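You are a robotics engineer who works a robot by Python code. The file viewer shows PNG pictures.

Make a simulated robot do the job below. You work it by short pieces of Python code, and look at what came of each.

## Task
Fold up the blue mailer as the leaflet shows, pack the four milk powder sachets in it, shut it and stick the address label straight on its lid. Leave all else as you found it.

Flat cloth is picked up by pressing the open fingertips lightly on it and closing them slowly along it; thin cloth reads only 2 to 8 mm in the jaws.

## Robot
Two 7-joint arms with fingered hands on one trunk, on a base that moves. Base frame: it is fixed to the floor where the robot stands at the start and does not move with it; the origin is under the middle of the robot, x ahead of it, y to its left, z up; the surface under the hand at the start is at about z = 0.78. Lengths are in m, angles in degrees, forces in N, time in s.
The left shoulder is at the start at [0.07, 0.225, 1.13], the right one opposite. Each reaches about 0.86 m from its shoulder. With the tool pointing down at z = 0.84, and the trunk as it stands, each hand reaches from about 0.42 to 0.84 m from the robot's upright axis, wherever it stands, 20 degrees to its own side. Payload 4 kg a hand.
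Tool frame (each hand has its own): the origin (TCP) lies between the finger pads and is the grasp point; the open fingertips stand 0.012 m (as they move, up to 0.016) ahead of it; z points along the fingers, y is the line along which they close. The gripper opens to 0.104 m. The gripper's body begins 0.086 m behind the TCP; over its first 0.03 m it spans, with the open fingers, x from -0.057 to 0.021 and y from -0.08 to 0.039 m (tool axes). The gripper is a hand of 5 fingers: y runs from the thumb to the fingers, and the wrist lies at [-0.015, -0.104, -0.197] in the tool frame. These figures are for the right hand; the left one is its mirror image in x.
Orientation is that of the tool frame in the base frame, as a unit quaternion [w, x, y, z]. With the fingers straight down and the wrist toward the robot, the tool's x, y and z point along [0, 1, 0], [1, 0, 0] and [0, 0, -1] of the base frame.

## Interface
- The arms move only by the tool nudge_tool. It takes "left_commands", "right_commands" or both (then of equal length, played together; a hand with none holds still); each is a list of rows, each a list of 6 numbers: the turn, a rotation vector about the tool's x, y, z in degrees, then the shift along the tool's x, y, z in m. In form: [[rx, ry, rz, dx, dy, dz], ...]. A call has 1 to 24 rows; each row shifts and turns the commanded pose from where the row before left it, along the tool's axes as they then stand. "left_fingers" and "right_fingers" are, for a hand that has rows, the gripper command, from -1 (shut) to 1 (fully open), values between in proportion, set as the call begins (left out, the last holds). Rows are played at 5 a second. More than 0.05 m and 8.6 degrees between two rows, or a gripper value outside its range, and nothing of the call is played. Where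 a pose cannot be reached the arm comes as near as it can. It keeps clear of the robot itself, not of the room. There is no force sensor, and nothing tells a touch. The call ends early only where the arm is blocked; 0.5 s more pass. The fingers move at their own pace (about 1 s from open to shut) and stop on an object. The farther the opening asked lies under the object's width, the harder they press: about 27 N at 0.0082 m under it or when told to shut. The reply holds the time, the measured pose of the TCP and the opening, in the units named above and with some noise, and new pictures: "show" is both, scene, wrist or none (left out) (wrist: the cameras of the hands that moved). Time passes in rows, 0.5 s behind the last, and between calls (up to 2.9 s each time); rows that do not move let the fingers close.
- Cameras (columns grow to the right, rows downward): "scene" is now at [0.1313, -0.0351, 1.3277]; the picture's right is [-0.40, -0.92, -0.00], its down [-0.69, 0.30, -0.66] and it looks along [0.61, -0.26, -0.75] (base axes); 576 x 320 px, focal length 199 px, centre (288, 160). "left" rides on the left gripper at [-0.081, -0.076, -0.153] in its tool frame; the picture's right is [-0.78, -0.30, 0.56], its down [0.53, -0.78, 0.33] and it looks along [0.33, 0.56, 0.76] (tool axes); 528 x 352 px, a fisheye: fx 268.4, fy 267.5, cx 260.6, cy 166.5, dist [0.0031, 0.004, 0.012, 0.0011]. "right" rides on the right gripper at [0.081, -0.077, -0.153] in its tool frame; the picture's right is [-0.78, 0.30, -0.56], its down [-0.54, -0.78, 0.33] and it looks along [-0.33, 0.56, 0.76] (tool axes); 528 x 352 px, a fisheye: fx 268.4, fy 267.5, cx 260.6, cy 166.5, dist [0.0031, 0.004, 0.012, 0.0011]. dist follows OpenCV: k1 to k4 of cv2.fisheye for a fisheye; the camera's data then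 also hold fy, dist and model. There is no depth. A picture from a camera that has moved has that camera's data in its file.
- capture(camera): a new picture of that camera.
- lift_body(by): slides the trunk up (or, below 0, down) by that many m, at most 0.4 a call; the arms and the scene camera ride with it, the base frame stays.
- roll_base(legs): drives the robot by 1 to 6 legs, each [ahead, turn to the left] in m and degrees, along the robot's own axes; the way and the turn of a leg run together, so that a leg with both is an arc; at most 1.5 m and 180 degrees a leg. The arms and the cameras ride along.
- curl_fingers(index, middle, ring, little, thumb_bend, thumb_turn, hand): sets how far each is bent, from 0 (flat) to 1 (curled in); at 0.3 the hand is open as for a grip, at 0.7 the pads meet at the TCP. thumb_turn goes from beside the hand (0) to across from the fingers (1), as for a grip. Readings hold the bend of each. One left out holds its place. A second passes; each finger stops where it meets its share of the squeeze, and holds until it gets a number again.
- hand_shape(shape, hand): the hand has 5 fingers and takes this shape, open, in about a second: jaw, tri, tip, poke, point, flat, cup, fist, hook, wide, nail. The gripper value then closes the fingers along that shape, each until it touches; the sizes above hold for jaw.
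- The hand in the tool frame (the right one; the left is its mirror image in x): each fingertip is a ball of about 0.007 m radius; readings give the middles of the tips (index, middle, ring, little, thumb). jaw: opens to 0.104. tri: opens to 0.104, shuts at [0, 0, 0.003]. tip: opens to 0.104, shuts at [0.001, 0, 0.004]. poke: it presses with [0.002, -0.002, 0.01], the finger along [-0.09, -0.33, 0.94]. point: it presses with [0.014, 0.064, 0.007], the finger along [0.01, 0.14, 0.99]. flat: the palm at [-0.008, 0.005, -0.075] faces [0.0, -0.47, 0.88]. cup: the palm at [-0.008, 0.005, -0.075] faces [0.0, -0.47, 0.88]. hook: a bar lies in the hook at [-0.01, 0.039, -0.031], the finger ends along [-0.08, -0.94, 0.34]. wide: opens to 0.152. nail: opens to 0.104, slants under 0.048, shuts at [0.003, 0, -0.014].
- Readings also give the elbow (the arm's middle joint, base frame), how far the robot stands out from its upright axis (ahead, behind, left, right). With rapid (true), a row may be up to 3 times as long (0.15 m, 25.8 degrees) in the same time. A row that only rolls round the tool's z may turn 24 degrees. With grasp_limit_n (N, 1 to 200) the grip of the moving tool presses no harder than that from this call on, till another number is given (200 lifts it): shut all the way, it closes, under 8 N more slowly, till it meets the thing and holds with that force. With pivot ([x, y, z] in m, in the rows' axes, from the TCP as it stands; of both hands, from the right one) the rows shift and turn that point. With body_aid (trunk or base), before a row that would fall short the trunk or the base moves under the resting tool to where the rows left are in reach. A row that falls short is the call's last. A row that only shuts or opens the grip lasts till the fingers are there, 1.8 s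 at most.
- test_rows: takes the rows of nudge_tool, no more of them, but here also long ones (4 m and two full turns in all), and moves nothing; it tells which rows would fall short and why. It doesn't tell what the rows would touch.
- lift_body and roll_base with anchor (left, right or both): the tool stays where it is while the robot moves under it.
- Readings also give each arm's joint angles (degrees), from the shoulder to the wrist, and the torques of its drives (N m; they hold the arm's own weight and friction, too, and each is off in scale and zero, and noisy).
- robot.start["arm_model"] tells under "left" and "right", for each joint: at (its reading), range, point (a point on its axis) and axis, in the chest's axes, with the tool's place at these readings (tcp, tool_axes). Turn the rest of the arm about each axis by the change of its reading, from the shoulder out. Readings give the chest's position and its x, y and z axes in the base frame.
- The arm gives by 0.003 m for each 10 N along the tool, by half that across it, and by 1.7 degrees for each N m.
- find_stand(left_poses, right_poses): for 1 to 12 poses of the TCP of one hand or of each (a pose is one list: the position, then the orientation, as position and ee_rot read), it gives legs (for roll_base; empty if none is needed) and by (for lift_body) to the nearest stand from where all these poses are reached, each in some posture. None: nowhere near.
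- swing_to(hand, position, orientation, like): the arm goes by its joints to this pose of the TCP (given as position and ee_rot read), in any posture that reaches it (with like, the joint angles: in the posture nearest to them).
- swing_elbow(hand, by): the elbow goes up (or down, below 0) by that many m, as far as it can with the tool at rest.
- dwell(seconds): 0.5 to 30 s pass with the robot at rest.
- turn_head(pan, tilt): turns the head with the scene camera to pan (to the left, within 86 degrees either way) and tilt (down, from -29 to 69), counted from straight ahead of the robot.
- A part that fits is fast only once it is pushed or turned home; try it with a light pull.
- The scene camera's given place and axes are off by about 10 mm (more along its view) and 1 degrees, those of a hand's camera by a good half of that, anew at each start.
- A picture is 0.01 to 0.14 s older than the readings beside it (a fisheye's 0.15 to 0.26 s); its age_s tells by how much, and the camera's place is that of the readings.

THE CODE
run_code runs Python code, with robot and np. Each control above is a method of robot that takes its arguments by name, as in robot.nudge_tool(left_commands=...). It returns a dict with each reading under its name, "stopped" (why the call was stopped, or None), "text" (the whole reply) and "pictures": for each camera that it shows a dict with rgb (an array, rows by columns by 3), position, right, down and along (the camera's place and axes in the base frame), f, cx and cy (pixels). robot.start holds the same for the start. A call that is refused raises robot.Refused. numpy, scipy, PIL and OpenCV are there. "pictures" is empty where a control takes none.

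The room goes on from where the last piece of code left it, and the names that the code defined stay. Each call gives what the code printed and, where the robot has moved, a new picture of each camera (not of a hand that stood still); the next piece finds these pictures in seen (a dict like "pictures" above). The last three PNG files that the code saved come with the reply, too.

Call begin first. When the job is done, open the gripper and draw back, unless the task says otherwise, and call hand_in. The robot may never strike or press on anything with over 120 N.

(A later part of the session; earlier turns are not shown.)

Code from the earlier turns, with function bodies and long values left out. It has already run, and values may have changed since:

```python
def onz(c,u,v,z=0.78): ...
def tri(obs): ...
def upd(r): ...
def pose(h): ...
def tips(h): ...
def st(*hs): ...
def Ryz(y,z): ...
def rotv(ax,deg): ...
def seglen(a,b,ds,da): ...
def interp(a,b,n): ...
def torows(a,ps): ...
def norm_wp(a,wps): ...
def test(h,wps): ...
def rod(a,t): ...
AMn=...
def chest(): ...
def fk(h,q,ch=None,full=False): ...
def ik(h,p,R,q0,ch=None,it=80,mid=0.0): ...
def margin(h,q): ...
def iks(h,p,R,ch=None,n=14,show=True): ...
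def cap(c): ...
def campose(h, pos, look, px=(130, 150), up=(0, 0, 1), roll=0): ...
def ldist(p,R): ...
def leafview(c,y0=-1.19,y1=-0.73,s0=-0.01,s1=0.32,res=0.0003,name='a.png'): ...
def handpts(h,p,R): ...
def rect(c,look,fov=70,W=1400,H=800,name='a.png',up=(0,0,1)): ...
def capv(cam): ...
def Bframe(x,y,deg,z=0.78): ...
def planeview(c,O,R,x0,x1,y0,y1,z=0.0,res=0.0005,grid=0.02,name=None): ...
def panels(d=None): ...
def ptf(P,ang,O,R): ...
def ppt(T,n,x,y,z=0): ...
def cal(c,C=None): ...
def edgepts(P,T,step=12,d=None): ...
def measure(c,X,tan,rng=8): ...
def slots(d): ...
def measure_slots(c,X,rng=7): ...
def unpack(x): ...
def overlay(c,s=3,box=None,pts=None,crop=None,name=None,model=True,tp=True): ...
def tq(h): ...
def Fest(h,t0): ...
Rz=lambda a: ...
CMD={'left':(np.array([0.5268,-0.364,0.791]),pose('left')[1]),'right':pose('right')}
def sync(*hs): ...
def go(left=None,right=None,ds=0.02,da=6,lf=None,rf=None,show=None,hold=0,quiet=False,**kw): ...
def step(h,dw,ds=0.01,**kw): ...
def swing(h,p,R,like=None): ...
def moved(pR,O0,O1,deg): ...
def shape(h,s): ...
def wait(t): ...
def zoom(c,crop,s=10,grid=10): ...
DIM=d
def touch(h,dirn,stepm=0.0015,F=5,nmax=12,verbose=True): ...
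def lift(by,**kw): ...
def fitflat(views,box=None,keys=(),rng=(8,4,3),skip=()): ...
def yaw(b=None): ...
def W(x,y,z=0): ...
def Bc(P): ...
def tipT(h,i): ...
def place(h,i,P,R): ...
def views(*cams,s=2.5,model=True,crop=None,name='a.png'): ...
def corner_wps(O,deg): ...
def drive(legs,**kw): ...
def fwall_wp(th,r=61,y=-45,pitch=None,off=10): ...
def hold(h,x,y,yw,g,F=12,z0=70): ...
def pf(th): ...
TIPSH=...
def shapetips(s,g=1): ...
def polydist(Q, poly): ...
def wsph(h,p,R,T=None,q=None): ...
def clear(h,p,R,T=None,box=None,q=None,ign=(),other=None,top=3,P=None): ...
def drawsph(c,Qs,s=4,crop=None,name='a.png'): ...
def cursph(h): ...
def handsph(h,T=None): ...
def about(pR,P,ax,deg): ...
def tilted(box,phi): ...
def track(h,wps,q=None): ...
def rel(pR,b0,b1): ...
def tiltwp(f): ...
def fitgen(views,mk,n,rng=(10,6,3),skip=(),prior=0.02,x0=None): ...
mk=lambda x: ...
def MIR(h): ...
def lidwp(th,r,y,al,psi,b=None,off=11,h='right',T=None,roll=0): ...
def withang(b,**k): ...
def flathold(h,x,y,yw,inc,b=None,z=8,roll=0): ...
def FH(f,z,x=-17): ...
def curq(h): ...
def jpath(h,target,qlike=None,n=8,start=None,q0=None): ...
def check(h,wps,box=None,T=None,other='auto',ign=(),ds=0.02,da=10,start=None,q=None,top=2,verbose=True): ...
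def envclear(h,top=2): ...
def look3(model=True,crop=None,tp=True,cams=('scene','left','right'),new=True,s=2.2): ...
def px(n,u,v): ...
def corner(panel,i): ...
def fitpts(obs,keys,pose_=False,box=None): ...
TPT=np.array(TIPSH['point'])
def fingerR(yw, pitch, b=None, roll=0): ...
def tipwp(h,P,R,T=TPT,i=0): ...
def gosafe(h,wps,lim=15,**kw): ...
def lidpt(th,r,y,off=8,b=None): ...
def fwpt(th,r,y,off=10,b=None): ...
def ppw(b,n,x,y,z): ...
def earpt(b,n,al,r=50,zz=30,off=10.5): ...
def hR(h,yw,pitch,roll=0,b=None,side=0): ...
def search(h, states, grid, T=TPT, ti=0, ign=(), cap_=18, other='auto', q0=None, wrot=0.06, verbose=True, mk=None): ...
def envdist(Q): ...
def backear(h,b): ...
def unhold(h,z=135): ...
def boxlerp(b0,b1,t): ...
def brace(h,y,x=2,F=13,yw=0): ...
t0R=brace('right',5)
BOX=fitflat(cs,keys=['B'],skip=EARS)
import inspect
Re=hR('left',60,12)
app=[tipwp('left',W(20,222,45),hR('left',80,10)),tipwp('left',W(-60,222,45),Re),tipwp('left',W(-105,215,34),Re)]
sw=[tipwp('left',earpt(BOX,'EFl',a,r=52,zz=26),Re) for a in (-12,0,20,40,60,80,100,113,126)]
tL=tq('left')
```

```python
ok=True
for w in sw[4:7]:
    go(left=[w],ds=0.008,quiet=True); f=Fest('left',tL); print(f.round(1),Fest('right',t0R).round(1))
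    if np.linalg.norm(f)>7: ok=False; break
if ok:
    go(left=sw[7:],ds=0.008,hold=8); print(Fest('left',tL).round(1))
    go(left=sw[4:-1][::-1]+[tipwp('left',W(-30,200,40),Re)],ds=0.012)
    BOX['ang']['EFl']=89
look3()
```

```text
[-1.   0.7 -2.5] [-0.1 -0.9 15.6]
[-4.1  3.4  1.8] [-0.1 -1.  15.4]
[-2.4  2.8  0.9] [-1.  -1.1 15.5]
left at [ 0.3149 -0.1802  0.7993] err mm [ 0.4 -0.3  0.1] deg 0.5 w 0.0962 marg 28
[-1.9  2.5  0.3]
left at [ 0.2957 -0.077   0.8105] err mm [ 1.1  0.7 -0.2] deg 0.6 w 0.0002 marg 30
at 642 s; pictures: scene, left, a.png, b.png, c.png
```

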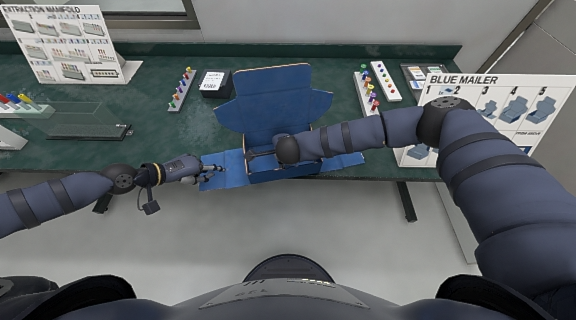

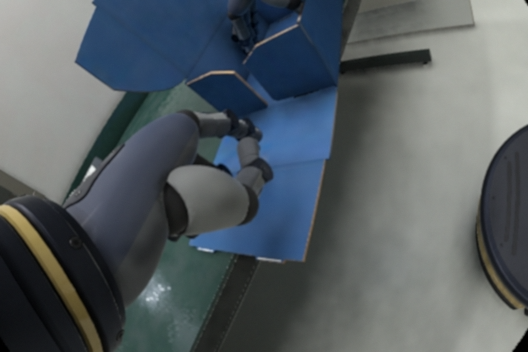

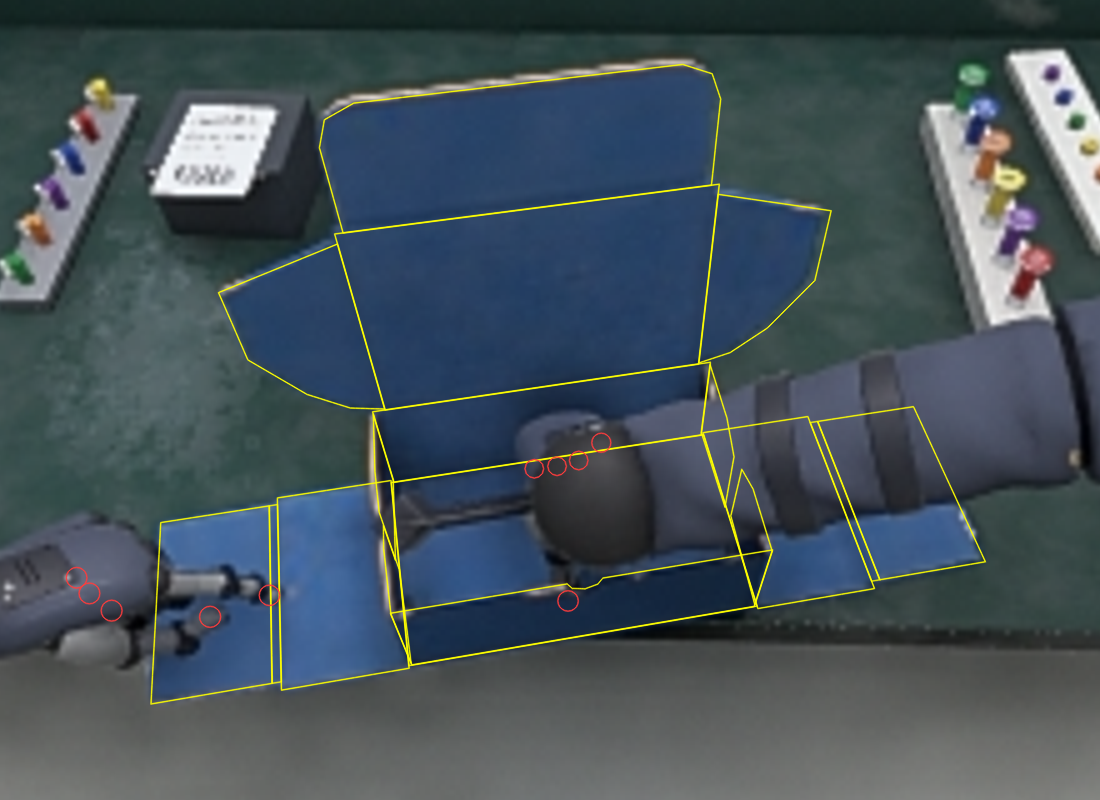

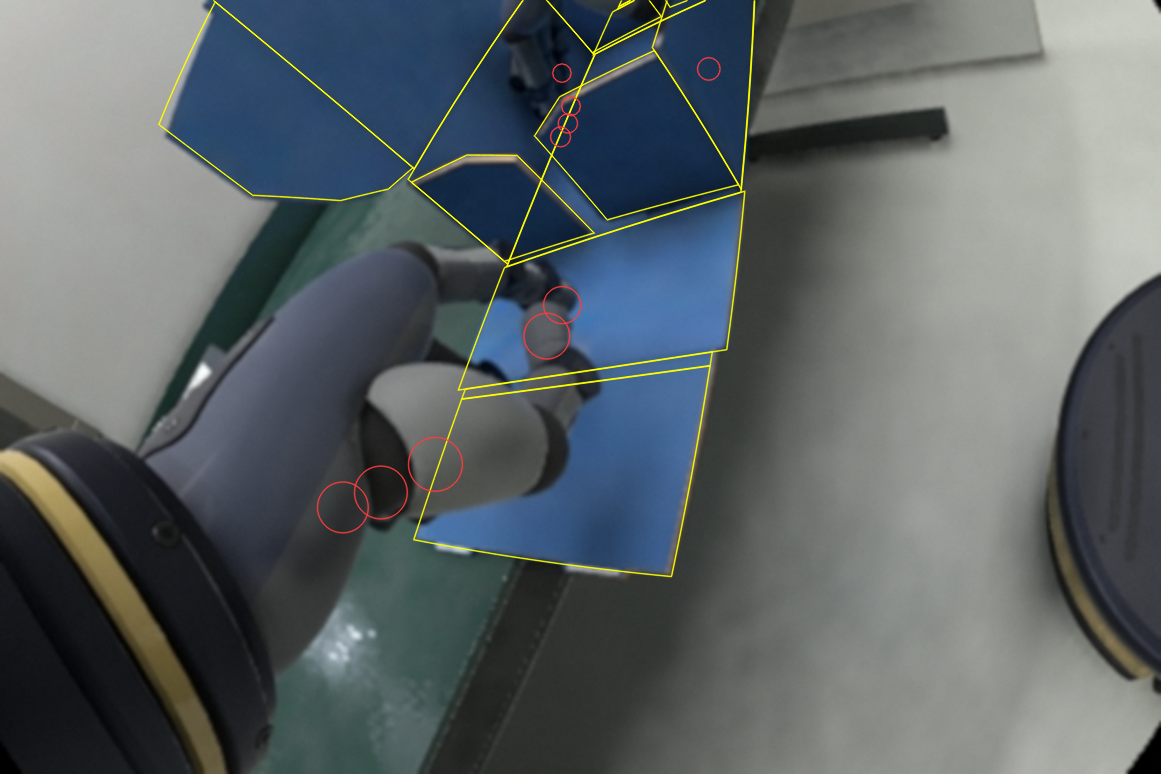

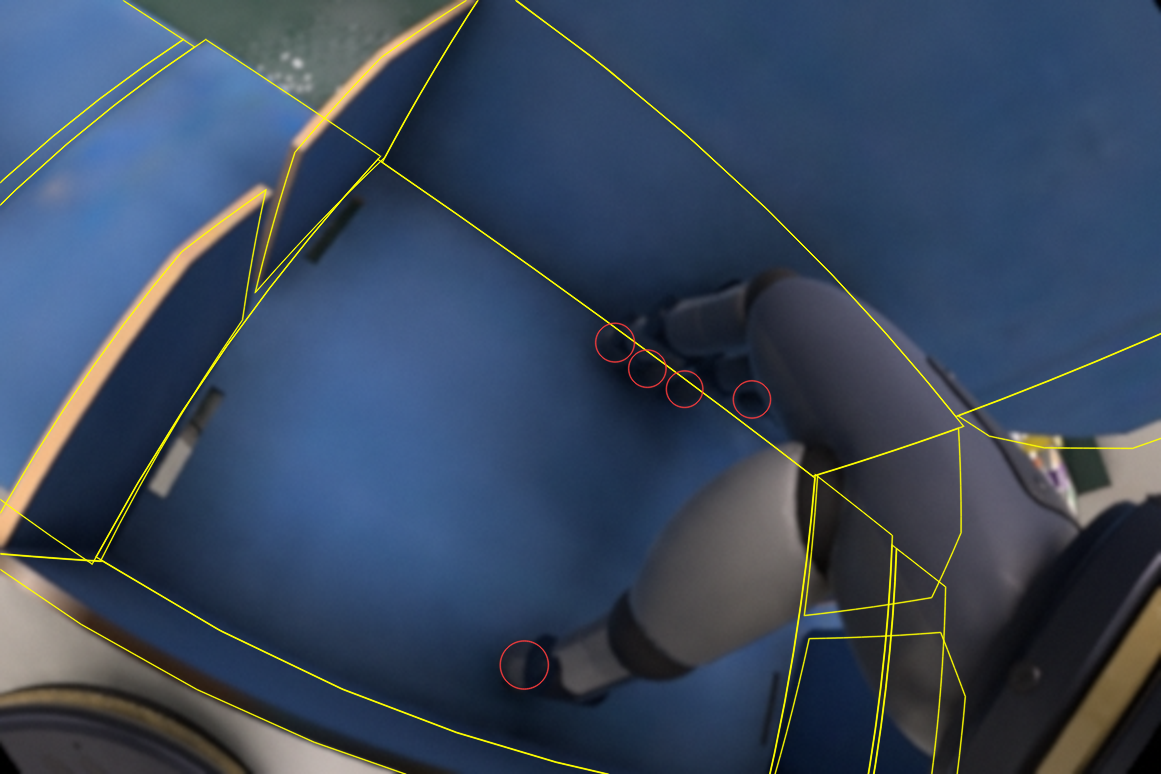

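```python
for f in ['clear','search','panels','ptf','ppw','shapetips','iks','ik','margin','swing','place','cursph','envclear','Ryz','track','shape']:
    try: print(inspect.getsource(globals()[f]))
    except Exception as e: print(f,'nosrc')
print(TPT); print({k:np.array(v).round(3).tolist() if not isinstance(v,dict) else v for k,v in TIPSH.items()})
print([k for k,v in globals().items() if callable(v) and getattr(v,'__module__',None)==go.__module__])
```

```text
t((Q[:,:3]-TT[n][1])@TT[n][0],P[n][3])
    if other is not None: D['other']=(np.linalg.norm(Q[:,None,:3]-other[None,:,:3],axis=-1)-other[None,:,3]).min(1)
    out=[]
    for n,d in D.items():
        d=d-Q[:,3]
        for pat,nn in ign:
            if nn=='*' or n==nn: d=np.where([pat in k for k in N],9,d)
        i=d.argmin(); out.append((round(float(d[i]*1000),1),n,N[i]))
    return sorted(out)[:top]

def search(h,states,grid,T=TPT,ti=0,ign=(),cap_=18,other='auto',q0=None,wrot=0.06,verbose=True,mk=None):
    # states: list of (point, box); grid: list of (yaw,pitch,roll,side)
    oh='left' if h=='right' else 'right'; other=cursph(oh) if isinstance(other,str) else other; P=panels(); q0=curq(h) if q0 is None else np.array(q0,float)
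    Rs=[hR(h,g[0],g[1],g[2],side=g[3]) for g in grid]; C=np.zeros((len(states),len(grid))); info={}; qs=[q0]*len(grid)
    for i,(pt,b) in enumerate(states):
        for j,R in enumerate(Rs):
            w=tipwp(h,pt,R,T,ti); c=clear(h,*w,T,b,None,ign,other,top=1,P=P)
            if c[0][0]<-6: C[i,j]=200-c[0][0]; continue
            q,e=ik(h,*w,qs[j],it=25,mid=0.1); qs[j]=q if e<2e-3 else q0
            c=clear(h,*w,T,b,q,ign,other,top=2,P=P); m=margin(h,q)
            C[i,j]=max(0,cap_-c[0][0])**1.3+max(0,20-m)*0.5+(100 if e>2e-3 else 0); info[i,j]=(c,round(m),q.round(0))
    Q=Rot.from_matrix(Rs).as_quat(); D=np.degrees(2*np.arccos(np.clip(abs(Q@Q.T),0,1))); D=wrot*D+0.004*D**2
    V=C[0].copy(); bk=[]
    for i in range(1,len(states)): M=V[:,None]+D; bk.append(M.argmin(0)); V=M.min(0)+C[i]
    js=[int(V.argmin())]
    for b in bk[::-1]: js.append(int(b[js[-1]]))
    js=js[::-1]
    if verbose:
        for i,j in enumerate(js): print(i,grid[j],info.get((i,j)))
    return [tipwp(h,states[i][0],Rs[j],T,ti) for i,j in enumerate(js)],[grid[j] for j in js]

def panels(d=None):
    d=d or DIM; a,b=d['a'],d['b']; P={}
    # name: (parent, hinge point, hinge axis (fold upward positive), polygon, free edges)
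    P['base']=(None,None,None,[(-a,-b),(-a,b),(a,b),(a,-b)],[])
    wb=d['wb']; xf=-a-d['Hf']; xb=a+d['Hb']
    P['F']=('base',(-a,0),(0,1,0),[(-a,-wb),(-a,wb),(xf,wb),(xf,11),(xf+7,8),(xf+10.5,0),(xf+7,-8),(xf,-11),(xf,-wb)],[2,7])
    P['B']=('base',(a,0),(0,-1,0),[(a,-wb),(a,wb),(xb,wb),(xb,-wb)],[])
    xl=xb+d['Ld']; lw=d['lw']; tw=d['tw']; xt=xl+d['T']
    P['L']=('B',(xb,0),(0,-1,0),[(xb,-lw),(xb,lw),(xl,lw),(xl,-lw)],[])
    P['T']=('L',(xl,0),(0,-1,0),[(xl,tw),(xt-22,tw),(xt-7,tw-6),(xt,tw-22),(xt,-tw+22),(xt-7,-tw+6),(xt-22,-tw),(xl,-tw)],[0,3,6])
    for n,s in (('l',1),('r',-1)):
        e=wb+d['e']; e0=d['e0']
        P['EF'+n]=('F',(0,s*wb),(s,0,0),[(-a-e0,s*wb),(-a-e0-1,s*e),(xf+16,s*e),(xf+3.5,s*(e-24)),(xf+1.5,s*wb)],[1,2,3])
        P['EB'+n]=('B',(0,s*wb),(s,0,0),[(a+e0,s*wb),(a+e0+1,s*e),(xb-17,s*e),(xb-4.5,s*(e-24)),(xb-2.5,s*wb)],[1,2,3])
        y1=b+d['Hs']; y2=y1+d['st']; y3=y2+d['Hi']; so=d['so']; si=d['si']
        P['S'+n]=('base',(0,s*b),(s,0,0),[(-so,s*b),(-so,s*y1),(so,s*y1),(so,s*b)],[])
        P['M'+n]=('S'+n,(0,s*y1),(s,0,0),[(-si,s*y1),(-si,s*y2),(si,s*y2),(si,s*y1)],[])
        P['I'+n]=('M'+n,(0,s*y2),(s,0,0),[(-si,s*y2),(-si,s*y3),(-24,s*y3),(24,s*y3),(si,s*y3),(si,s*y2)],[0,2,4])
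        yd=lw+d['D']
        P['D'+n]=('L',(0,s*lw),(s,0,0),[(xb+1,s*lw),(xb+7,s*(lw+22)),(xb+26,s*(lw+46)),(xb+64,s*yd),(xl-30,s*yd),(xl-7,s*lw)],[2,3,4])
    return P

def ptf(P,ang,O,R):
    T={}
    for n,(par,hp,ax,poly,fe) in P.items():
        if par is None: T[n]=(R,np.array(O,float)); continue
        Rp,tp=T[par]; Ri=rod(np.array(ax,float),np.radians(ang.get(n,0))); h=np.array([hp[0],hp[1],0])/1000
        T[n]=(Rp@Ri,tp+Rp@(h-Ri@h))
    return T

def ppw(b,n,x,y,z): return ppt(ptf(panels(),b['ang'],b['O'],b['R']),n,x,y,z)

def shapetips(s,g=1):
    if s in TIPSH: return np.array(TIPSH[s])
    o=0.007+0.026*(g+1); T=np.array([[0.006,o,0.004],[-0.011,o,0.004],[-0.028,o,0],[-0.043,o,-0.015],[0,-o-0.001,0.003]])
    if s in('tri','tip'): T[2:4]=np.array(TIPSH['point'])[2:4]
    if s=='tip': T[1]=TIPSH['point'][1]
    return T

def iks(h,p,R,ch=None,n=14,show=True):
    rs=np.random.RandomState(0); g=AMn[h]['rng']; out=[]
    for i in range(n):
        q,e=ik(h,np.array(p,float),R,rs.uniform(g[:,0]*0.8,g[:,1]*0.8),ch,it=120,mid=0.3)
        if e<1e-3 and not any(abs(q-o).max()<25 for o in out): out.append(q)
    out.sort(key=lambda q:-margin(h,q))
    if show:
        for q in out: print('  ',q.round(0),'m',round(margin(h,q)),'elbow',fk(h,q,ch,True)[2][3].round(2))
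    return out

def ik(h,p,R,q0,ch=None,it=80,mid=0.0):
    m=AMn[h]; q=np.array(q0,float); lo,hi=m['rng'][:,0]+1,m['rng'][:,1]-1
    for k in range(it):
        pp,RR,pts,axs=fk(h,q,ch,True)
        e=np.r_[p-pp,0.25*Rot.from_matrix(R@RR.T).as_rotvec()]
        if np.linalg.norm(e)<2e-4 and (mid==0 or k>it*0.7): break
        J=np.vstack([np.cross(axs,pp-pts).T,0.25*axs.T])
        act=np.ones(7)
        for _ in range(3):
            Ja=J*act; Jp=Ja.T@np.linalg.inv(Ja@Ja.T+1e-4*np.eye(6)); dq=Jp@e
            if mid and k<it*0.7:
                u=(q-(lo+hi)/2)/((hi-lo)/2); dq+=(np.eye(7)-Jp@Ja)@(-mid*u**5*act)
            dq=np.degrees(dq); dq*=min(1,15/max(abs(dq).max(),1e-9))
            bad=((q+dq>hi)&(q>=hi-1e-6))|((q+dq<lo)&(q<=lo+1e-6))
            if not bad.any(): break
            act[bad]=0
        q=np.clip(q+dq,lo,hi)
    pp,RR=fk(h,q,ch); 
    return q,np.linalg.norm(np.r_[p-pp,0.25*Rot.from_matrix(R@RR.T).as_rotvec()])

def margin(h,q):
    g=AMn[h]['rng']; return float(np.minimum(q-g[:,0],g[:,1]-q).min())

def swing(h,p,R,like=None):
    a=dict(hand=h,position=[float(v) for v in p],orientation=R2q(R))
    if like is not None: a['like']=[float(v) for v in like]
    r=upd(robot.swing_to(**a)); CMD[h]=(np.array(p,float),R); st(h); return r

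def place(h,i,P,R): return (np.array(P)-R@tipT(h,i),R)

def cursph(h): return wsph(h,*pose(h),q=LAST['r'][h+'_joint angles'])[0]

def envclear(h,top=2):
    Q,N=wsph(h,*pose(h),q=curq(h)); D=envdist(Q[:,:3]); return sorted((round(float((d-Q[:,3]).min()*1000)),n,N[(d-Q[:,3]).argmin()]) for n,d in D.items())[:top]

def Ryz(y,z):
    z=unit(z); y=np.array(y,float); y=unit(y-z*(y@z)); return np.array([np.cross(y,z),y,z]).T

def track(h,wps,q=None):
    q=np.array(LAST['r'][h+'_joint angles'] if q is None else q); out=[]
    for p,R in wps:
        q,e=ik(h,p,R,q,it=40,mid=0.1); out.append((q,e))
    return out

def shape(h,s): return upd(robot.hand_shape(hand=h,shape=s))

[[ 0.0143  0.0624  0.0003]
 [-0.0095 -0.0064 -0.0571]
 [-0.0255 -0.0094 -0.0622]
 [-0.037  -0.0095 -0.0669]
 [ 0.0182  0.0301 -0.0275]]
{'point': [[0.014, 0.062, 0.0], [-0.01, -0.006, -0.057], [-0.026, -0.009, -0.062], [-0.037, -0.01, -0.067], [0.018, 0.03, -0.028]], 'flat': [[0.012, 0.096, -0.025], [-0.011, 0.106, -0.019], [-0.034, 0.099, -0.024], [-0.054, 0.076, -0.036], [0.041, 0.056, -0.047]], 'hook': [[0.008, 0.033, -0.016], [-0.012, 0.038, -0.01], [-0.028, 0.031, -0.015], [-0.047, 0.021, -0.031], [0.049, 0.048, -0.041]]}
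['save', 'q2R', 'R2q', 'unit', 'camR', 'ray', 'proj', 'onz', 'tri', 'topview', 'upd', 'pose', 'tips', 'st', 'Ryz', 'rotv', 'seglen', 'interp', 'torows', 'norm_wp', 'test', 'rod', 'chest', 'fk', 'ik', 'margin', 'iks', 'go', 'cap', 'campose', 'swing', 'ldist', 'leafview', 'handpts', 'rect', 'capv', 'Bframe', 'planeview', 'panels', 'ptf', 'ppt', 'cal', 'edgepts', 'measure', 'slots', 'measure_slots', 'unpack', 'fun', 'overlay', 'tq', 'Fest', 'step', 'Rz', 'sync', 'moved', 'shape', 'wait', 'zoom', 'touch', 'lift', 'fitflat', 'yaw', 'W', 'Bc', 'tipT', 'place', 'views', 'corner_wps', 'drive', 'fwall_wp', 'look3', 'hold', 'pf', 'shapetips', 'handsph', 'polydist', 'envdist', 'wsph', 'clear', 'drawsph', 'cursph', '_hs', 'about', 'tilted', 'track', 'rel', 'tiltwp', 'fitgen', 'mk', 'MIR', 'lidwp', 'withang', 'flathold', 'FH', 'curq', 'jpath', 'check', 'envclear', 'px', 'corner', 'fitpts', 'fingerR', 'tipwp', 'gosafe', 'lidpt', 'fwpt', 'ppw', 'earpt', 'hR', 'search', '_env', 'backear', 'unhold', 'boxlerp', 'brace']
at 642 s; pictures: none, as the robot has not moved
```

```python
import time as _t
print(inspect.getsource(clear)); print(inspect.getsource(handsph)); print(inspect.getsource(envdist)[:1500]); print(AMn['left']['rng'].T); print(DIM)
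def spt(h,S,x=-54,y=255,off=10.5,b=None):
    s=1 if h=='left' else -1
    return ppw(withang(b or BOX,**{'S'+h[0]:S}),'I'+h[0],x,s*y,-off)
oth=cursph('right'); P_=panels(); t=_t.time(); res=[]
for yw in (0,20,40,60):
  for pt in (75,90,105):
    for rl in (-135,-90,-45,0,45,90,135,180):
        R=hR('left',yw,pt,rl); cs=[]
        for S in (0,45,90):
            w=tipwp('left',spt('left',S),R); c=clear('left',*w,TPT,withang(BOX,Sl=S),None,[('idx_tip','Il')],oth,top=1,P=P_); cs.append(c[0])
        if min(c[0] for c in cs)>-1.5:
            w=tipwp('left',spt('left',0),R); q,e=ik('left',*w,curq('left'),it=60,mid=0.2); w2=tipwp('left',spt('left',90),R); q2,e2=ik('left',*w2,q,it=40,mid=0.2)
            print(yw,pt,rl,cs,'m',round(margin('left',q)),round(margin('left',q2)),'e %.3f %.3f'%(e,e2),q.round(0))
print(_t.time()-t)
```

```text
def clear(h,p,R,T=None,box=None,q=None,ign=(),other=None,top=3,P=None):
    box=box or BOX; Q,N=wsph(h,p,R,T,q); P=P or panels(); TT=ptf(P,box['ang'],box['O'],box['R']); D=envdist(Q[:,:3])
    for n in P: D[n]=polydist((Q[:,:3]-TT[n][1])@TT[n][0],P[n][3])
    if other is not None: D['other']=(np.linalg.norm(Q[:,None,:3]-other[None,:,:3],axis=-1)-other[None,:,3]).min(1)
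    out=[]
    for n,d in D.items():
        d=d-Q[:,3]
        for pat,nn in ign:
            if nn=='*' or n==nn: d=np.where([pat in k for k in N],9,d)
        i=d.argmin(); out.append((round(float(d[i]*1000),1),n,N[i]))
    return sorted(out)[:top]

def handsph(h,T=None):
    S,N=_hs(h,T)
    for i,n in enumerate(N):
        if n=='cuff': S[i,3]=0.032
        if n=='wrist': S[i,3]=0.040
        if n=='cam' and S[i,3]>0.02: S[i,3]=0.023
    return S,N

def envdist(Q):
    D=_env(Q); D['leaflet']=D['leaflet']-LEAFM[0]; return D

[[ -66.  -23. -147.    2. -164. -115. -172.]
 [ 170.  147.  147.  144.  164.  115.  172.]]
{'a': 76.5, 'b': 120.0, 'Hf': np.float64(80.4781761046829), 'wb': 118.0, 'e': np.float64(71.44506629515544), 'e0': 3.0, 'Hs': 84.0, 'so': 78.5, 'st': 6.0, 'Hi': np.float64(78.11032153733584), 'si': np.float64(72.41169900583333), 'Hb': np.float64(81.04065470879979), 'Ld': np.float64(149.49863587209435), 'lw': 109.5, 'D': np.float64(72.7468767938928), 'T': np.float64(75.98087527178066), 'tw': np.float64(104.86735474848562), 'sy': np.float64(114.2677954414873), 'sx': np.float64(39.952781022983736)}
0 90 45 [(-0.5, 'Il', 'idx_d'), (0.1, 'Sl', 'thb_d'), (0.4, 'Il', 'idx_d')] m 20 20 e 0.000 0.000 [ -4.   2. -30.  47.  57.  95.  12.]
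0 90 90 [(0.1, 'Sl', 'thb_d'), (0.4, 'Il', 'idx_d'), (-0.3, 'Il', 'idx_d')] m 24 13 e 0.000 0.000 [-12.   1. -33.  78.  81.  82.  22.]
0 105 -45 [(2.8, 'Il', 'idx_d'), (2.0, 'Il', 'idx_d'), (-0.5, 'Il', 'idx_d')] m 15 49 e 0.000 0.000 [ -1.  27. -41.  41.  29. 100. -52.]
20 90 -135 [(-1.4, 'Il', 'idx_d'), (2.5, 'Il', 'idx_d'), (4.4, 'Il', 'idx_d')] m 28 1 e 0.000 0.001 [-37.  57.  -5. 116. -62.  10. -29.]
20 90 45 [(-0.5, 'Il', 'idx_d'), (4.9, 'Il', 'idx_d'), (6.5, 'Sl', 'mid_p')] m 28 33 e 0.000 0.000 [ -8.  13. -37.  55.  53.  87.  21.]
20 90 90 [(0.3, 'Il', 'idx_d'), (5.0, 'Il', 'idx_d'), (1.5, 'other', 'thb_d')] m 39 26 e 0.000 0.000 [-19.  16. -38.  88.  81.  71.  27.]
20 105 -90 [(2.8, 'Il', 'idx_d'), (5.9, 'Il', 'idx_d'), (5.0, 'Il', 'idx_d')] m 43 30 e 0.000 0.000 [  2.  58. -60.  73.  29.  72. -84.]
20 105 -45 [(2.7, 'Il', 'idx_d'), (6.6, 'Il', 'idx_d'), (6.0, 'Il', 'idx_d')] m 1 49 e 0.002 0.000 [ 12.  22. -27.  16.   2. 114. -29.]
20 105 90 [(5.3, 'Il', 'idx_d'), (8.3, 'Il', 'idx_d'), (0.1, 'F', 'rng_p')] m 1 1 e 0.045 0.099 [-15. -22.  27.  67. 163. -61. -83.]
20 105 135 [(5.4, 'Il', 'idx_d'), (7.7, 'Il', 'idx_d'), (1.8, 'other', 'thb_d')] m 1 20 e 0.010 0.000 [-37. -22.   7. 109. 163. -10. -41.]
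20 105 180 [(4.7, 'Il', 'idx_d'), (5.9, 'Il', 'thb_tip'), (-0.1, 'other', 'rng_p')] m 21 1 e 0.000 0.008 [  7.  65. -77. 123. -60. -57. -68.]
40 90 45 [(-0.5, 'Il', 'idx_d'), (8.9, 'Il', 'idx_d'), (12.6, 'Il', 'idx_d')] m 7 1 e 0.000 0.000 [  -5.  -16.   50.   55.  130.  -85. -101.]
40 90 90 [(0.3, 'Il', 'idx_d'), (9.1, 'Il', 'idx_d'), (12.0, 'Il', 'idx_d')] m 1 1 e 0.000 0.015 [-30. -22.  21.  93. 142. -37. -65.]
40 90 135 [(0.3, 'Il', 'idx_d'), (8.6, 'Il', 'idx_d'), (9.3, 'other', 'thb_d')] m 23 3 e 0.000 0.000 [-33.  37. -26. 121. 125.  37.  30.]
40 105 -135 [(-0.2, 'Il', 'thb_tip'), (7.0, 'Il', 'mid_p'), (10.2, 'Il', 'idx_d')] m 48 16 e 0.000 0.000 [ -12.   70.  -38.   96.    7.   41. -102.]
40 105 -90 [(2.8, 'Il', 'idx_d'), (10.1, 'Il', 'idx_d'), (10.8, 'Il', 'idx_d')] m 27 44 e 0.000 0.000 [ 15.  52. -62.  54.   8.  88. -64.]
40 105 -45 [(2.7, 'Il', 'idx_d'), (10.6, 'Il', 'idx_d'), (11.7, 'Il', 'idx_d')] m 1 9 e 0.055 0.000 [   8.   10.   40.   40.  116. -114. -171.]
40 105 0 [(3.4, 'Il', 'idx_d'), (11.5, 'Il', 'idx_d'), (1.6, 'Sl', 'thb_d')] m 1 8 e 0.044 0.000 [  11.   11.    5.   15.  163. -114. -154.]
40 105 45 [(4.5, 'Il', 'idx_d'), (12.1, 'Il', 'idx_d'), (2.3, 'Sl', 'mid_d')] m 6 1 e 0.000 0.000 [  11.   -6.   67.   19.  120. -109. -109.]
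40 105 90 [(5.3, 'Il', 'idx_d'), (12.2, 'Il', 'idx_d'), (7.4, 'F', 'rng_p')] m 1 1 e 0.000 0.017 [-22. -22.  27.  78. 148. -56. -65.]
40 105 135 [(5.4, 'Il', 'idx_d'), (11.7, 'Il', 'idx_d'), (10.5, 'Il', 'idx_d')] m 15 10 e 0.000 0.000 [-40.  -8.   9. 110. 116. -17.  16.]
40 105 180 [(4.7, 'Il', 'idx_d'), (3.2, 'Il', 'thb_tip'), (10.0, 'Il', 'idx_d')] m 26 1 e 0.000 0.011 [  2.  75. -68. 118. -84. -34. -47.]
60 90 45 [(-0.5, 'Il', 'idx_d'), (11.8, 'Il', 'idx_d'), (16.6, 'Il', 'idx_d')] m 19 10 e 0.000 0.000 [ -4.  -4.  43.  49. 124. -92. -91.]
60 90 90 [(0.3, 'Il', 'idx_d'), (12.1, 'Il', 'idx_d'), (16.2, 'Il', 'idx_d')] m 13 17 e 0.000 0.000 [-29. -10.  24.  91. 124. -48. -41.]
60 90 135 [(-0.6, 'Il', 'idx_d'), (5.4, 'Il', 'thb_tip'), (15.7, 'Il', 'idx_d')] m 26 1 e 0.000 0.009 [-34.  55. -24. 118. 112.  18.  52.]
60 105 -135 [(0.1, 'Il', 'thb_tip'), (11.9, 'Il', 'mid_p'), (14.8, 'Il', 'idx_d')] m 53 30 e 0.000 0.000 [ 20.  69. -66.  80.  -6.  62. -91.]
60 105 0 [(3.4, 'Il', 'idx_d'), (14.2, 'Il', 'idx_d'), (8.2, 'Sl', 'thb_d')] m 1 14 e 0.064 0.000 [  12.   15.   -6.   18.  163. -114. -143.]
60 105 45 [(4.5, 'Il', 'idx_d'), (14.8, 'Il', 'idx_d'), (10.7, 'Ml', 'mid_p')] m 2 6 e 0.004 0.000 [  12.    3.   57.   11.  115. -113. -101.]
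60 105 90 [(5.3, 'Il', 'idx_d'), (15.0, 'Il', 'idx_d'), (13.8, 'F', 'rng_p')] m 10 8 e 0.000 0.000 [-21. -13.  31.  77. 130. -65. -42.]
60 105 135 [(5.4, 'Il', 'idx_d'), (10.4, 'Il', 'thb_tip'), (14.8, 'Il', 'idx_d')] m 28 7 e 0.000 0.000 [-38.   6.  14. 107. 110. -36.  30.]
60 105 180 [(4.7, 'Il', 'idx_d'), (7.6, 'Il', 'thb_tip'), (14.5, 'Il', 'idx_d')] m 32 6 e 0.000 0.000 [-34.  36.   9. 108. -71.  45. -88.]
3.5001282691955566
at 642 s; pictures: none, as the robot has not moved
```

```python
R0=hR('right',0,0)
Tj=np.array([tipT('right',i) for i in range(5)])
print(check('right',[(W(0,5,20),R0),(W(0,-50,20),R0)],T=Tj,top=5))
Rl=hR('left',25,97,80)
for S in (-6,0,30,60,90):
    w=tipwp('left',spt('left',S),Rl); print(S,w[0],clear('left',*w,TPT,withang(BOX,Sl=max(S,0)),None,[('idx_tip','Il'),('idx_d','Il')],None,top=3))
pre=[tipwp('left',W(-90,260,50),hR('left',55,25,10)),tipwp('left',W(-125,275,20),hR('left',40,65,45)),tipwp('left',W(-120,270,-26),Rl),tipwp('left',spt('left',-6),Rl)]
print(check('left',pre,top=3)); print(test('left',pre+[tipwp('left',spt('left',S),Rl) for S in (0,30,60,90)]))
```

```text
0 [(2.2, 'B', 'mid_d'), (6.0, 'F', 'thb_d'), (8.4, 'base', 'mid_tip'), (11.8, 'table', 'mid_tip'), (12.5, 'L', 'mid_p')] marg 41  [  68.   18. -101.   98.   28.  -70.   86.]
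1 [(2.2, 'B', 'mid_d'), (6.0, 'F', 'thb_d'), (8.4, 'base', 'mid_tip'), (11.8, 'table', 'mid_tip'), (12.5, 'L', 'mid_p')] marg 42  [ 57.  27. -87. 102.  24. -70.  73.]
2.2
-6 [ 0.2784 -0.1434  0.7341] [(25.9, 'Il', 'thb_tip'), (32.0, 'Sl', 'thb_d'), (32.3, 'table', 'idx_tip')]
0 [ 0.2781 -0.1416  0.7481] [(16.3, 'Il', 'thb_tip'), (25.7, 'Sl', 'thb_d'), (28.6, 'Ml', 'thb_tip')]
30 [ 0.2805 -0.1542  0.817 ] [(12.9, 'Il', 'thb_tip'), (25.9, 'Sl', 'thb_d'), (26.3, 'Ml', 'thb_tip')]
60 [ 0.2891 -0.199   0.8703] [(12.0, 'Il', 'mid_p'), (12.1, 'Sl', 'mid_p'), (13.4, 'Ml', 'mid_p')]
90 [ 0.3015 -0.2639  0.8936] [(2.9, 'F', 'rng_p'), (7.2, 'EFl', 'rng_p'), (9.2, 'Sl', 'rng_p')]
0 [(34.1, 'Il', 'idx_tip'), (34.1, 'Ml', 'idx_tip'), (34.7, 'Sl', 'idx_tip')] marg 19  [-47.  42.  18. 120.  99. -32. -63.]
1 [(42.4, 'Il', 'idx_tip'), (64.4, 'Ml', 'idx_tip'), (67.3, 'Sl', 'idx_tip')] marg 6  [-38. -17.  31.  98. 130. -54. -94.]
2 [(40.0, 'Il', 'idx_tip'), (72.0, 'Ml', 'idx_tip'), (73.4, 'Sl', 'idx_tip')] marg 1 ikerr 0.021 [-26. -22.  25.  71. 163. -64. -91.]
3 [(13.8, 'Il', 'idx_tip'), (31.7, 'table', 'idx_tip'), (32.1, 'Sl', 'thb_d')] marg 1 ikerr 0.021 [-17. -22.  26.  68. 163. -59. -94.]
13.8
left hand would fall short: row 3, 4, 5, 6, 7, 8 (row 3: the arm would meet the robot's body; short by 0.038 m and 33.0 degrees; another posture of the arm reaches the last pose; with body_aid the robot looks for a place from which the rows are in reach)
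left fingertips at the last pose, as now bent (base frame): [[0.313, -0.206, 0.919], [0.247, -0.257, 0.877], [0.243, -0.256, 0.861], [0.241, -0.253, 0.849], [0.28, -0.231, 0.914]]
at 644 s; pictures: scene
```

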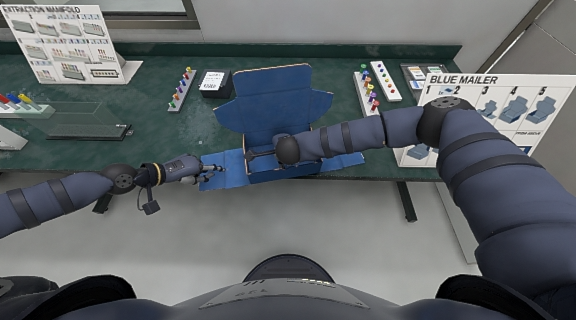

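```python
for (yw,pt,rl) in [(30,100,-90),(40,100,-100),(25,100,-70)]:
    Rl=hR('left',yw,pt,rl); print('==',yw,pt,rl)
    pre=[tipwp('left',W(-90,260,60),hR('left',50,35,-25)),tipwp('left',W(-125,280,25),hR('left',42,70,-60)),tipwp('left',W(-120,270,-26),Rl),tipwp('left',spt('left',-6),Rl)]
    Ss=(0,30,60,90); sw=[tipwp('left',spt('left',S),Rl) for S in Ss]
    check('left',pre,top=2); q=track('left',pre)[-1][0]
    check('left',sw,box=[withang(BOX,Sl=S) for S in Ss],ign=[('idx_tip','Il'),('idx_d','Il')],q=q,top=2)
    print(test('left',pre+sw)[:200])
```

```text
== 30 100 -90
0 [(37.8, 'Il', 'idx_tip'), (37.9, 'Ml', 'idx_tip')] marg 30  [ -30.   38.   19.  105.  113.  -60. -101.]
1 [(49.9, 'Il', 'idx_tip'), (72.6, 'Ml', 'idx_tip')] marg 16  [ -16.   18.   33.   82.  113.  -97. -156.]
2 [(44.4, 'Il', 'idx_tip'), (71.8, 'Ml', 'idx_tip')] marg 1 ikerr 0.096 [  -5.   -4.   58.   93.   94. -114. -171.]
3 [(3.8, 'Il', 'mid_p'), (31.8, 'table', 'idx_tip')] marg 1 ikerr 0.145 [   1.  -11.   57.   83.   86. -114. -171.]
0 [(7.8, 'Il', 'mid_p'), (32.2, 'table', 'idx_tip')] marg 1 ikerr 0.088 [   4.   -3.   58.   89.   88. -114. -171.]
1 [(13.9, 'Il', 'mid_p'), (37.6, 'Ml', 'idx_tip')] marg 1 ikerr 0.047 [   5.   -5.   57.   96.   91. -114. -171.]
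2 [(27.3, 'Il', 'idx_p'), (37.8, 'Ml', 'idx_tip')] marg 1 ikerr 0.034 [  -5.   -5.   41.  105.   99.  -99. -171.]
3 [(26.9, 'other', 'idx_tip'), (28.6, 'Il', 'idx_p')] marg 1 ikerr 0.034 [  -8.  -11.   33.  112.   93.  -93. -171.]
left hand would fall short: row 3, 4, 5, 6, 7, 8 (row 3: joint 6, 7 at its end (1 is at the shoulder); short by 0.012 m and 25.0 degrees; another posture of the arm reaches the last pose; with body_ai
== 40 100 -100
0 [(37.8, 'Il', 'idx_tip'), (37.9, 'Ml', 'idx_tip')] marg 30  [ -30.   38.   19.  105.  113.  -60. -101.]
1 [(49.9, 'Il', 'idx_tip'), (72.6, 'Ml', 'idx_tip')] marg 16  [ -16.   18.   33.   82.  113.  -97. -156.]
2 [(45.1, 'Il', 'idx_tip'), (71.8, 'Ml', 'idx_tip')] marg 1 ikerr 0.112 [  -6.    2.   50.   97.   94. -114. -171.]
3 [(1.9, 'Il', 'mid_p'), (31.2, 'table', 'thb_d')] marg 1 ikerr 0.182 [  -4.   -6.   46.   85.   88. -114. -171.]
0 [(6.1, 'Il', 'thb_tip'), (31.5, 'table', 'thb_d')] marg 1 ikerr 0.112 [  -8.   12.   33.   91.  103.  -98. -171.]
1 [(12.0, 'Il', 'mid_p'), (37.5, 'Ml', 'idx_tip')] marg 1 ikerr 0.061 [   4.    2.   49.   98.   92. -114. -171.]
2 [(27.6, 'Il', 'mid_p'), (37.7, 'Ml', 'idx_tip')] marg 1 ikerr 0.030 [   3.   -2.   43.  105.   93. -110. -171.]
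3 [(26.9, 'other', 'idx_tip'), (31.8, 'Il', 'idx_p')] marg 1 ikerr 0.037 [   5.  -16.   42.  112.   82. -112. -171.]
left hand would fall short: row 3, 4, 5, 6, 7, 8 (row 3: joint 6, 7 at its end (1 is at the shoulder); short by 0.01 m and 31.0 degrees; another posture of the arm reaches the last pose; with body_aid
== 25 100 -70
0 [(37.8, 'Il', 'idx_tip'), (37.9, 'Ml', 'idx_tip')] marg 30  [ -30.   38.   19.  105.  113.  -60. -101.]
1 [(49.9, 'Il', 'idx_tip'), (72.6, 'Ml', 'idx_tip')] marg 16  [ -16.   18.   33.   82.  113.  -97. -156.]
2 [(42.8, 'Il', 'idx_tip'), (71.8, 'Ml', 'idx_tip')] marg 1 ikerr 0.069 [  -3.   -5.   62.   78.  100. -114. -171.]
3 [(13.5, 'Il', 'mid_p'), (31.8, 'table', 'idx_tip')] marg 1 ikerr 0.071 [   7.   -5.   65.   73.   91. -114. -171.]
0 [(9.0, 'Il', 'mid_p'), (32.1, 'table', 'idx_tip')] marg 1 ikerr 0.062 [   7.   -5.   64.   74.   92. -114. -171.]
1 [(21.6, 'Il', 'idx_p'), (37.7, 'Ml', 'idx_tip')] marg 1 ikerr 0.021 [   7.   -8.   63.   82.   95. -114. -171.]
2 [(27.0, 'Il', 'idx_p'), (37.9, 'Ml', 'idx_tip')] marg 1  [  -1.  -10.   49.   94.  104. -101. -171.]
3 [(26.9, 'Il', 'idx_p'), (26.9, 'other', 'idx_tip')] marg 1  [  -6.  -15.   38.  103.  102.  -92. -171.]
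left hand would fall short: row 3, 4, 5, 6, 7, 8 (row 3: joint 6, 7 at its end (1 is at the shoulder); short by 0.02 m and 17.0 degrees; another posture of the arm reaches the last pose; with body_aid
at 648 s; pictures: scene
```

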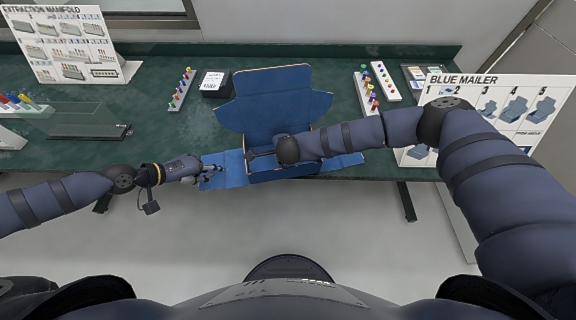

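```python
print(curq('left'))
Rl=hR('left',30,100,-90)
wA=tipwp('left',W(-110,300,120),Re); wB=tipwp('left',W(-150,320,90),Rl)
qA=track('left',[wA])[-1][0]; print(qA.round(0))
sol=iks('left',*wB)
qB,e=ik('left',*wB,[2,58,-60,73,29,72,-84],mid=0.2); print(qB.round(0),e)
pre=[tipwp('left',W(-125,275,-26),Rl),tipwp('left',spt('left',-6),Rl)]
Ss=(0,30,60,90); sw=[tipwp('left',spt('left',S),Rl) for S in Ss]
check('left',pre,start=wB,q=qB); q=track('left',pre,qB)[-1][0]
check('left',sw,box=[withang(BOX,Sl=S) for S in Ss],ign=[('idx_tip','Il'),('idx_d','Il')],q=q,top=3)
for t in np.linspace(0,1,7):
    q=qA+(qB-qA)*t; p,R=fk('left',q); print(p.round(3),clear('left',p,R,TPT,BOX,q,(),oth,top=2))
```

```text
[ 32.1  79.  -70.3 114.4  92.9 -13.9 -35.3]
[  63.  108. -101.  126.  137.  -23.  -81.]
   [ -8.  86. -64.  94.  32.  81. -85.] m 34 elbow [-0.05  0.21  1.16]
   [-38.  29.  30.  94. -38.  84. -24.] m 28 elbow [-0.21  0.05  0.97]
   [   4.   86.  -76.   94. -147.  -81.   94.] m 17 elbow [-0.05  0.21  1.16]
   [-38.  30.  29.  94. 143. -84. 156.] m 16 elbow [-0.21  0.05  0.97]
[ -7.  86. -64.  94.  32.  81. -85.] 7.55256276318298e-08
0 [(48.7, 'Il', 'idx_tip'), (78.6, 'Ml', 'idx_tip')] marg 35  [ -4.  61. -58.  72.  19.  78. -77.]
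1 [(3.8, 'Il', 'mid_p'), (31.8, 'table', 'idx_tip')] marg 39  [  4.  55. -54.  66.  13.  74. -68.]
0 [(7.8, 'Il', 'mid_p'), (32.2, 'table', 'idx_tip'), (37.6, 'Ml', 'idx_tip')] marg 42  [  5.  58. -57.  69.  16.  73. -69.]
1 [(13.9, 'Il', 'mid_p'), (37.6, 'Ml', 'idx_tip'), (43.5, 'Sl', 'idx_tip')] marg 51  [  2.  69. -53.  87.  21.  64. -70.]
2 [(27.3, 'Il', 'idx_p'), (37.8, 'Ml', 'idx_tip'), (43.7, 'Sl', 'idx_tip')] marg 42  [  2.  73. -51. 102.  25.  53. -73.]
3 [(26.9, 'other', 'idx_tip'), (28.6, 'Il', 'idx_p'), (37.6, 'Ml', 'idx_d')] marg 33  [  5.  69. -49. 111.  26.  39. -75.]
[0.197 0.005 0.891] [(118.8, 'Il', 'idx_tip'), (147.1, 'Ml', 'idx_tip')]
[0.241 0.083 0.856] [(88.7, 'table', 'idx_tip'), (98.3, 'Il', 'idx_tip')]
[0.282 0.131 0.852] [(57.3, 'table', 'idx_tip'), (123.2, 'Il', 'idx_tip')]
[0.311 0.137 0.862] [(58.9, 'table', 'idx_tip'), (126.8, 'Il', 'idx_d')]
[0.311 0.109 0.875] [(69.9, 'table', 'idx_tip'), (109.5, 'Il', 'idx_tip')]
[0.275 0.064 0.883] [(91.1, 'Il', 'idx_tip'), (95.6, 'table', 'idx_tip')]
[0.201 0.022 0.887] [(115.5, 'Il', 'idx_tip'), (154.4, 'Ml', 'idx_tip')]
at 648 s; pictures: none, as the robot has not moved
```

```python
Rl=hR('left',28,105,-80)
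wA=tipwp('left',W(-130,300,170),Re); wB=tipwp('left',W(-150,320,150),Rl)
go(left=[tipwp('left',W(-60,240,80),Re),wA],ds=0.03)
qB,e=ik('left',*wB,qB,mid=0.2); print(qB.round(0),e)
swing('left',*wB,like=qB)
# right hand: re-seat
p,R=CMD['right']
go(right=[(W(0,5,20),R0),(W(0,-48,20),R0),(W(0,-48,17),R0)],ds=0.015,hold=2); t0R=tq('right')
go(right=[(W(2,-48,13),R0)],ds=0.003,hold=1,quiet=True)
touch('right',[0,0,-1],0.003,F=10,nmax=5,verbose=False); print(Fest('right',t0R).round(1),Bc(tips('right')).round(0))
pre=[tipwp('left',W(-135,280,60),Rl),tipwp('left',W(-125,275,-28),Rl),tipwp('left',spt('left',-7),Rl)]
sw=[tipwp('left',spt('left',S),Rl) for S in Ss]
check('left',pre); print(test('left',pre+sw)[:200])
look3(cams=('scene','right'))
```

```text
left at [0.1772 0.0007 0.9402] err mm [-0.4 -1.  -0.5] deg 0.6 w 0.0002 marg 12
[ -6.  89. -66.  98.  36.  90. -81.] 1.0641443316174085e-07
Traceback (most recent call last):
  File "code97", line 5, in <module>
    swing('left',*wB,like=qB)
    ~~~~~^^^^^^^^^^^^^^^^^^^^
  File "code23", line 35, in swing
    r=upd(robot.swing_to(**a)); CMD[h]=(np.array(p,float),R); st(h); return r
          ~~~~~~~~~~~~~~^^^^^
Refused: it found no way there; nothing moved
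at 652 s; pictures: scene, left
```

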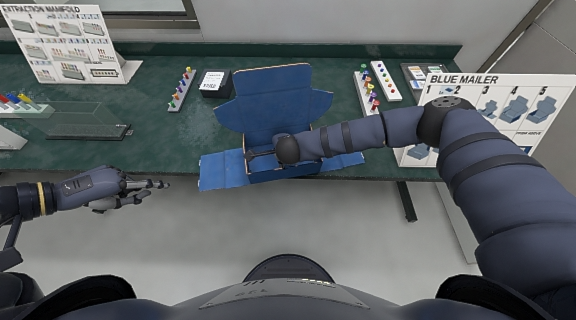

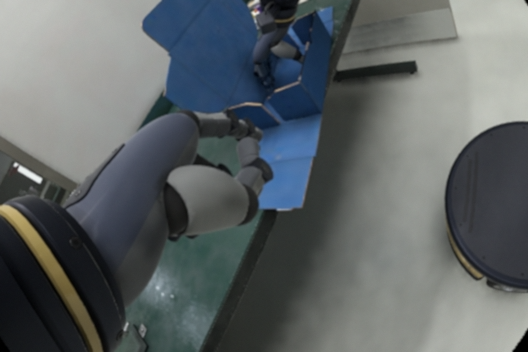

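```python
q0=curq('left'); print(q0)
for qt in ([20,85,-62,110,40,35,-65],[15,80,-55,110,30,45,-70]):
    p,R=fk('left',np.array(qt,float)); print(p.round(3),R[:,2].round(2),clear('left',p,R,TPT,BOX,np.array(qt,float),(),oth,top=2))
for yw,pt,rl in [(60,60,-40),(60,80,-60),(45,90,-80),(28,105,-80)]:
    w=tipwp('left',W(-90,290,160),hR('left',yw,pt,rl)); q,e=ik('left',*w,qB,mid=0.2); print(yw,pt,rl,w[0].round(3),q.round(0),round(e,4))
```

```text
[ 52.9 117.  -86.9 132.5 145.4 -25.6 -83.6]
[ 0.367 -0.036  0.937] [ 0.98 -0.15 -0.1 ] [(76.0, 'Dl', 'idx_tip'), (116.8, 'EBl', 'idx_tip')]
[ 0.353 -0.09   0.978] [ 0.93 -0.33  0.18] [(76.2, 'other', 'idx_d'), (91.4, 'Dl', 'idx_tip')]
60 60 -40 [ 0.274 -0.008  0.91 ] [  8.  84. -50.  90.   8.  72.  12.] 0.0
60 80 -60 [ 0.292 -0.013  0.925] [ 15.  74. -51.  80.   3.  87.  -7.] 0.0
45 90 -80 [ 0.284 -0.003  0.947] [  7.  86. -53.  93.  16.  76. -42.] 0.0
28 105 -80 [0.266 0.005 0.946] [ -1.  85. -58.  97.  36.  80. -73.] 0.0
at 652 s; pictures: none, as the robot has not moved
```

```python
qt=np.array([25,98,-70,115,75,30,-75.]); 
for t in np.linspace(0,1,5):
    q=q0+(qt-q0)*t; p,R=fk('left',q); print(p.round(3),clear('left',p,R,TPT,BOX,q,(),oth,top=2))
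try:
    swing('left',*fk('left',qt),like=qt)
except robot.Refused as e: print(e)
```

```text
[ 0.176 -0.     0.94 ] [(173.2, 'Il', 'idx_tip'), (180.7, 'other', 'idx_tip')]
[0.226 0.059 0.913] [(134.8, 'Il', 'idx_tip'), (146.7, 'table', 'idx_tip')]
[0.28  0.095 0.91 ] [(119.3, 'table', 'idx_tip'), (138.4, 'Il', 'idx_tip')]
[0.327 0.1   0.923] [(126.5, 'table', 'idx_tip'), (144.5, 'Il', 'idx_tip')]
[0.355 0.077 0.941] [(140.1, 'table', 'thb_d'), (147.8, 'Il', 'idx_tip')]
left p [0.3543 0.076  0.9405] y [ 0.26 -0.96  0.06] z [ 0.92  0.22 -0.33] w 0.0002 q [28.6, 97.8, -73.7, 115.1, 74.5, 30.2, -75.1] elb [-0.0591, 0.2097, 1.2312]
at 657 s; pictures: scene, left
```

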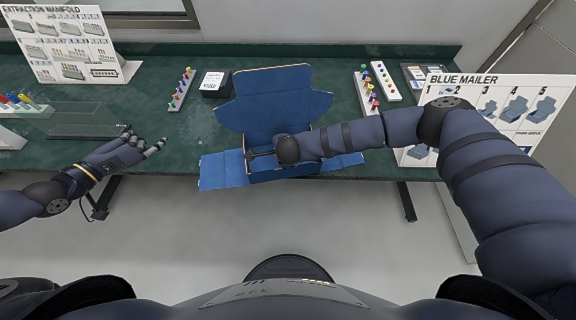

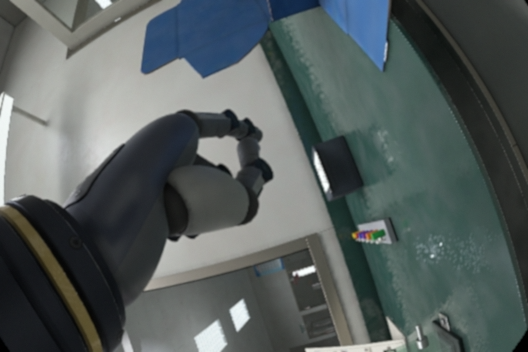

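```python
p,R=CMD['right']
go(right=[(W(0,5,20),R0),(W(0,-48,20),R0),(W(0,-48,17),R0)],ds=0.015,hold=2); t0R=tq('right')
go(right=[(W(2,-48,13),R0)],ds=0.003,hold=1,quiet=True)
touch('right',[0,0,-1],0.003,F=10,nmax=5,verbose=False); print(Fest('right',t0R).round(1),Bc(tips('right')).round(0))
pre=[tipwp('left',W(-105,280,70),Rl),tipwp('left',W(-108,270,-28),Rl),tipwp('left',spt('left',-7),Rl)]
sw=[tipwp('left',spt('left',S),Rl) for S in Ss]
check('left',pre); print(test('left',pre+sw)[:300])
look3(cams=('scene','right'))
```

```text
right at [ 0.3994 -0.371   0.7993] err mm [-0.5  0.2 -1.1] deg 0.3 w 0.098 marg 36
[-0.9 -0.9 11.4] [[ 62. -40.   9.]
 [ 63. -57.   7.]
 [ 62. -74.  11.]
 [ 60. -90.  31.]
 [-55. -45.   6.]]
0 [(65.6, 'Il', 'thb_d'), (96.3, 'Ml', 'idx_tip')] marg 31  [  3.  71. -66.  83.  30.  83. -75.]
1 [(27.5, 'Il', 'idx_tip'), (63.2, 'Ml', 'idx_tip')] marg 25  [ -0.  50. -55.  57.  16.  90. -68.]
2 [(11.6, 'Il', 'mid_p'), (31.7, 'table', 'idx_tip')] marg 26  [  6.  45. -50.  51.  11.  88. -61.]
every row is in reach
left fingertips at the last pose, as now bent (base frame): [[0.314, -0.206, 0.918], [0.279, -0.12, 0.915], [0.272, -0.111, 0.927], [0.266, -0.108, 0.938], [0.3, -0.17, 0.902]]
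at 663 s; pictures: scene, right, a.png, b.png
```

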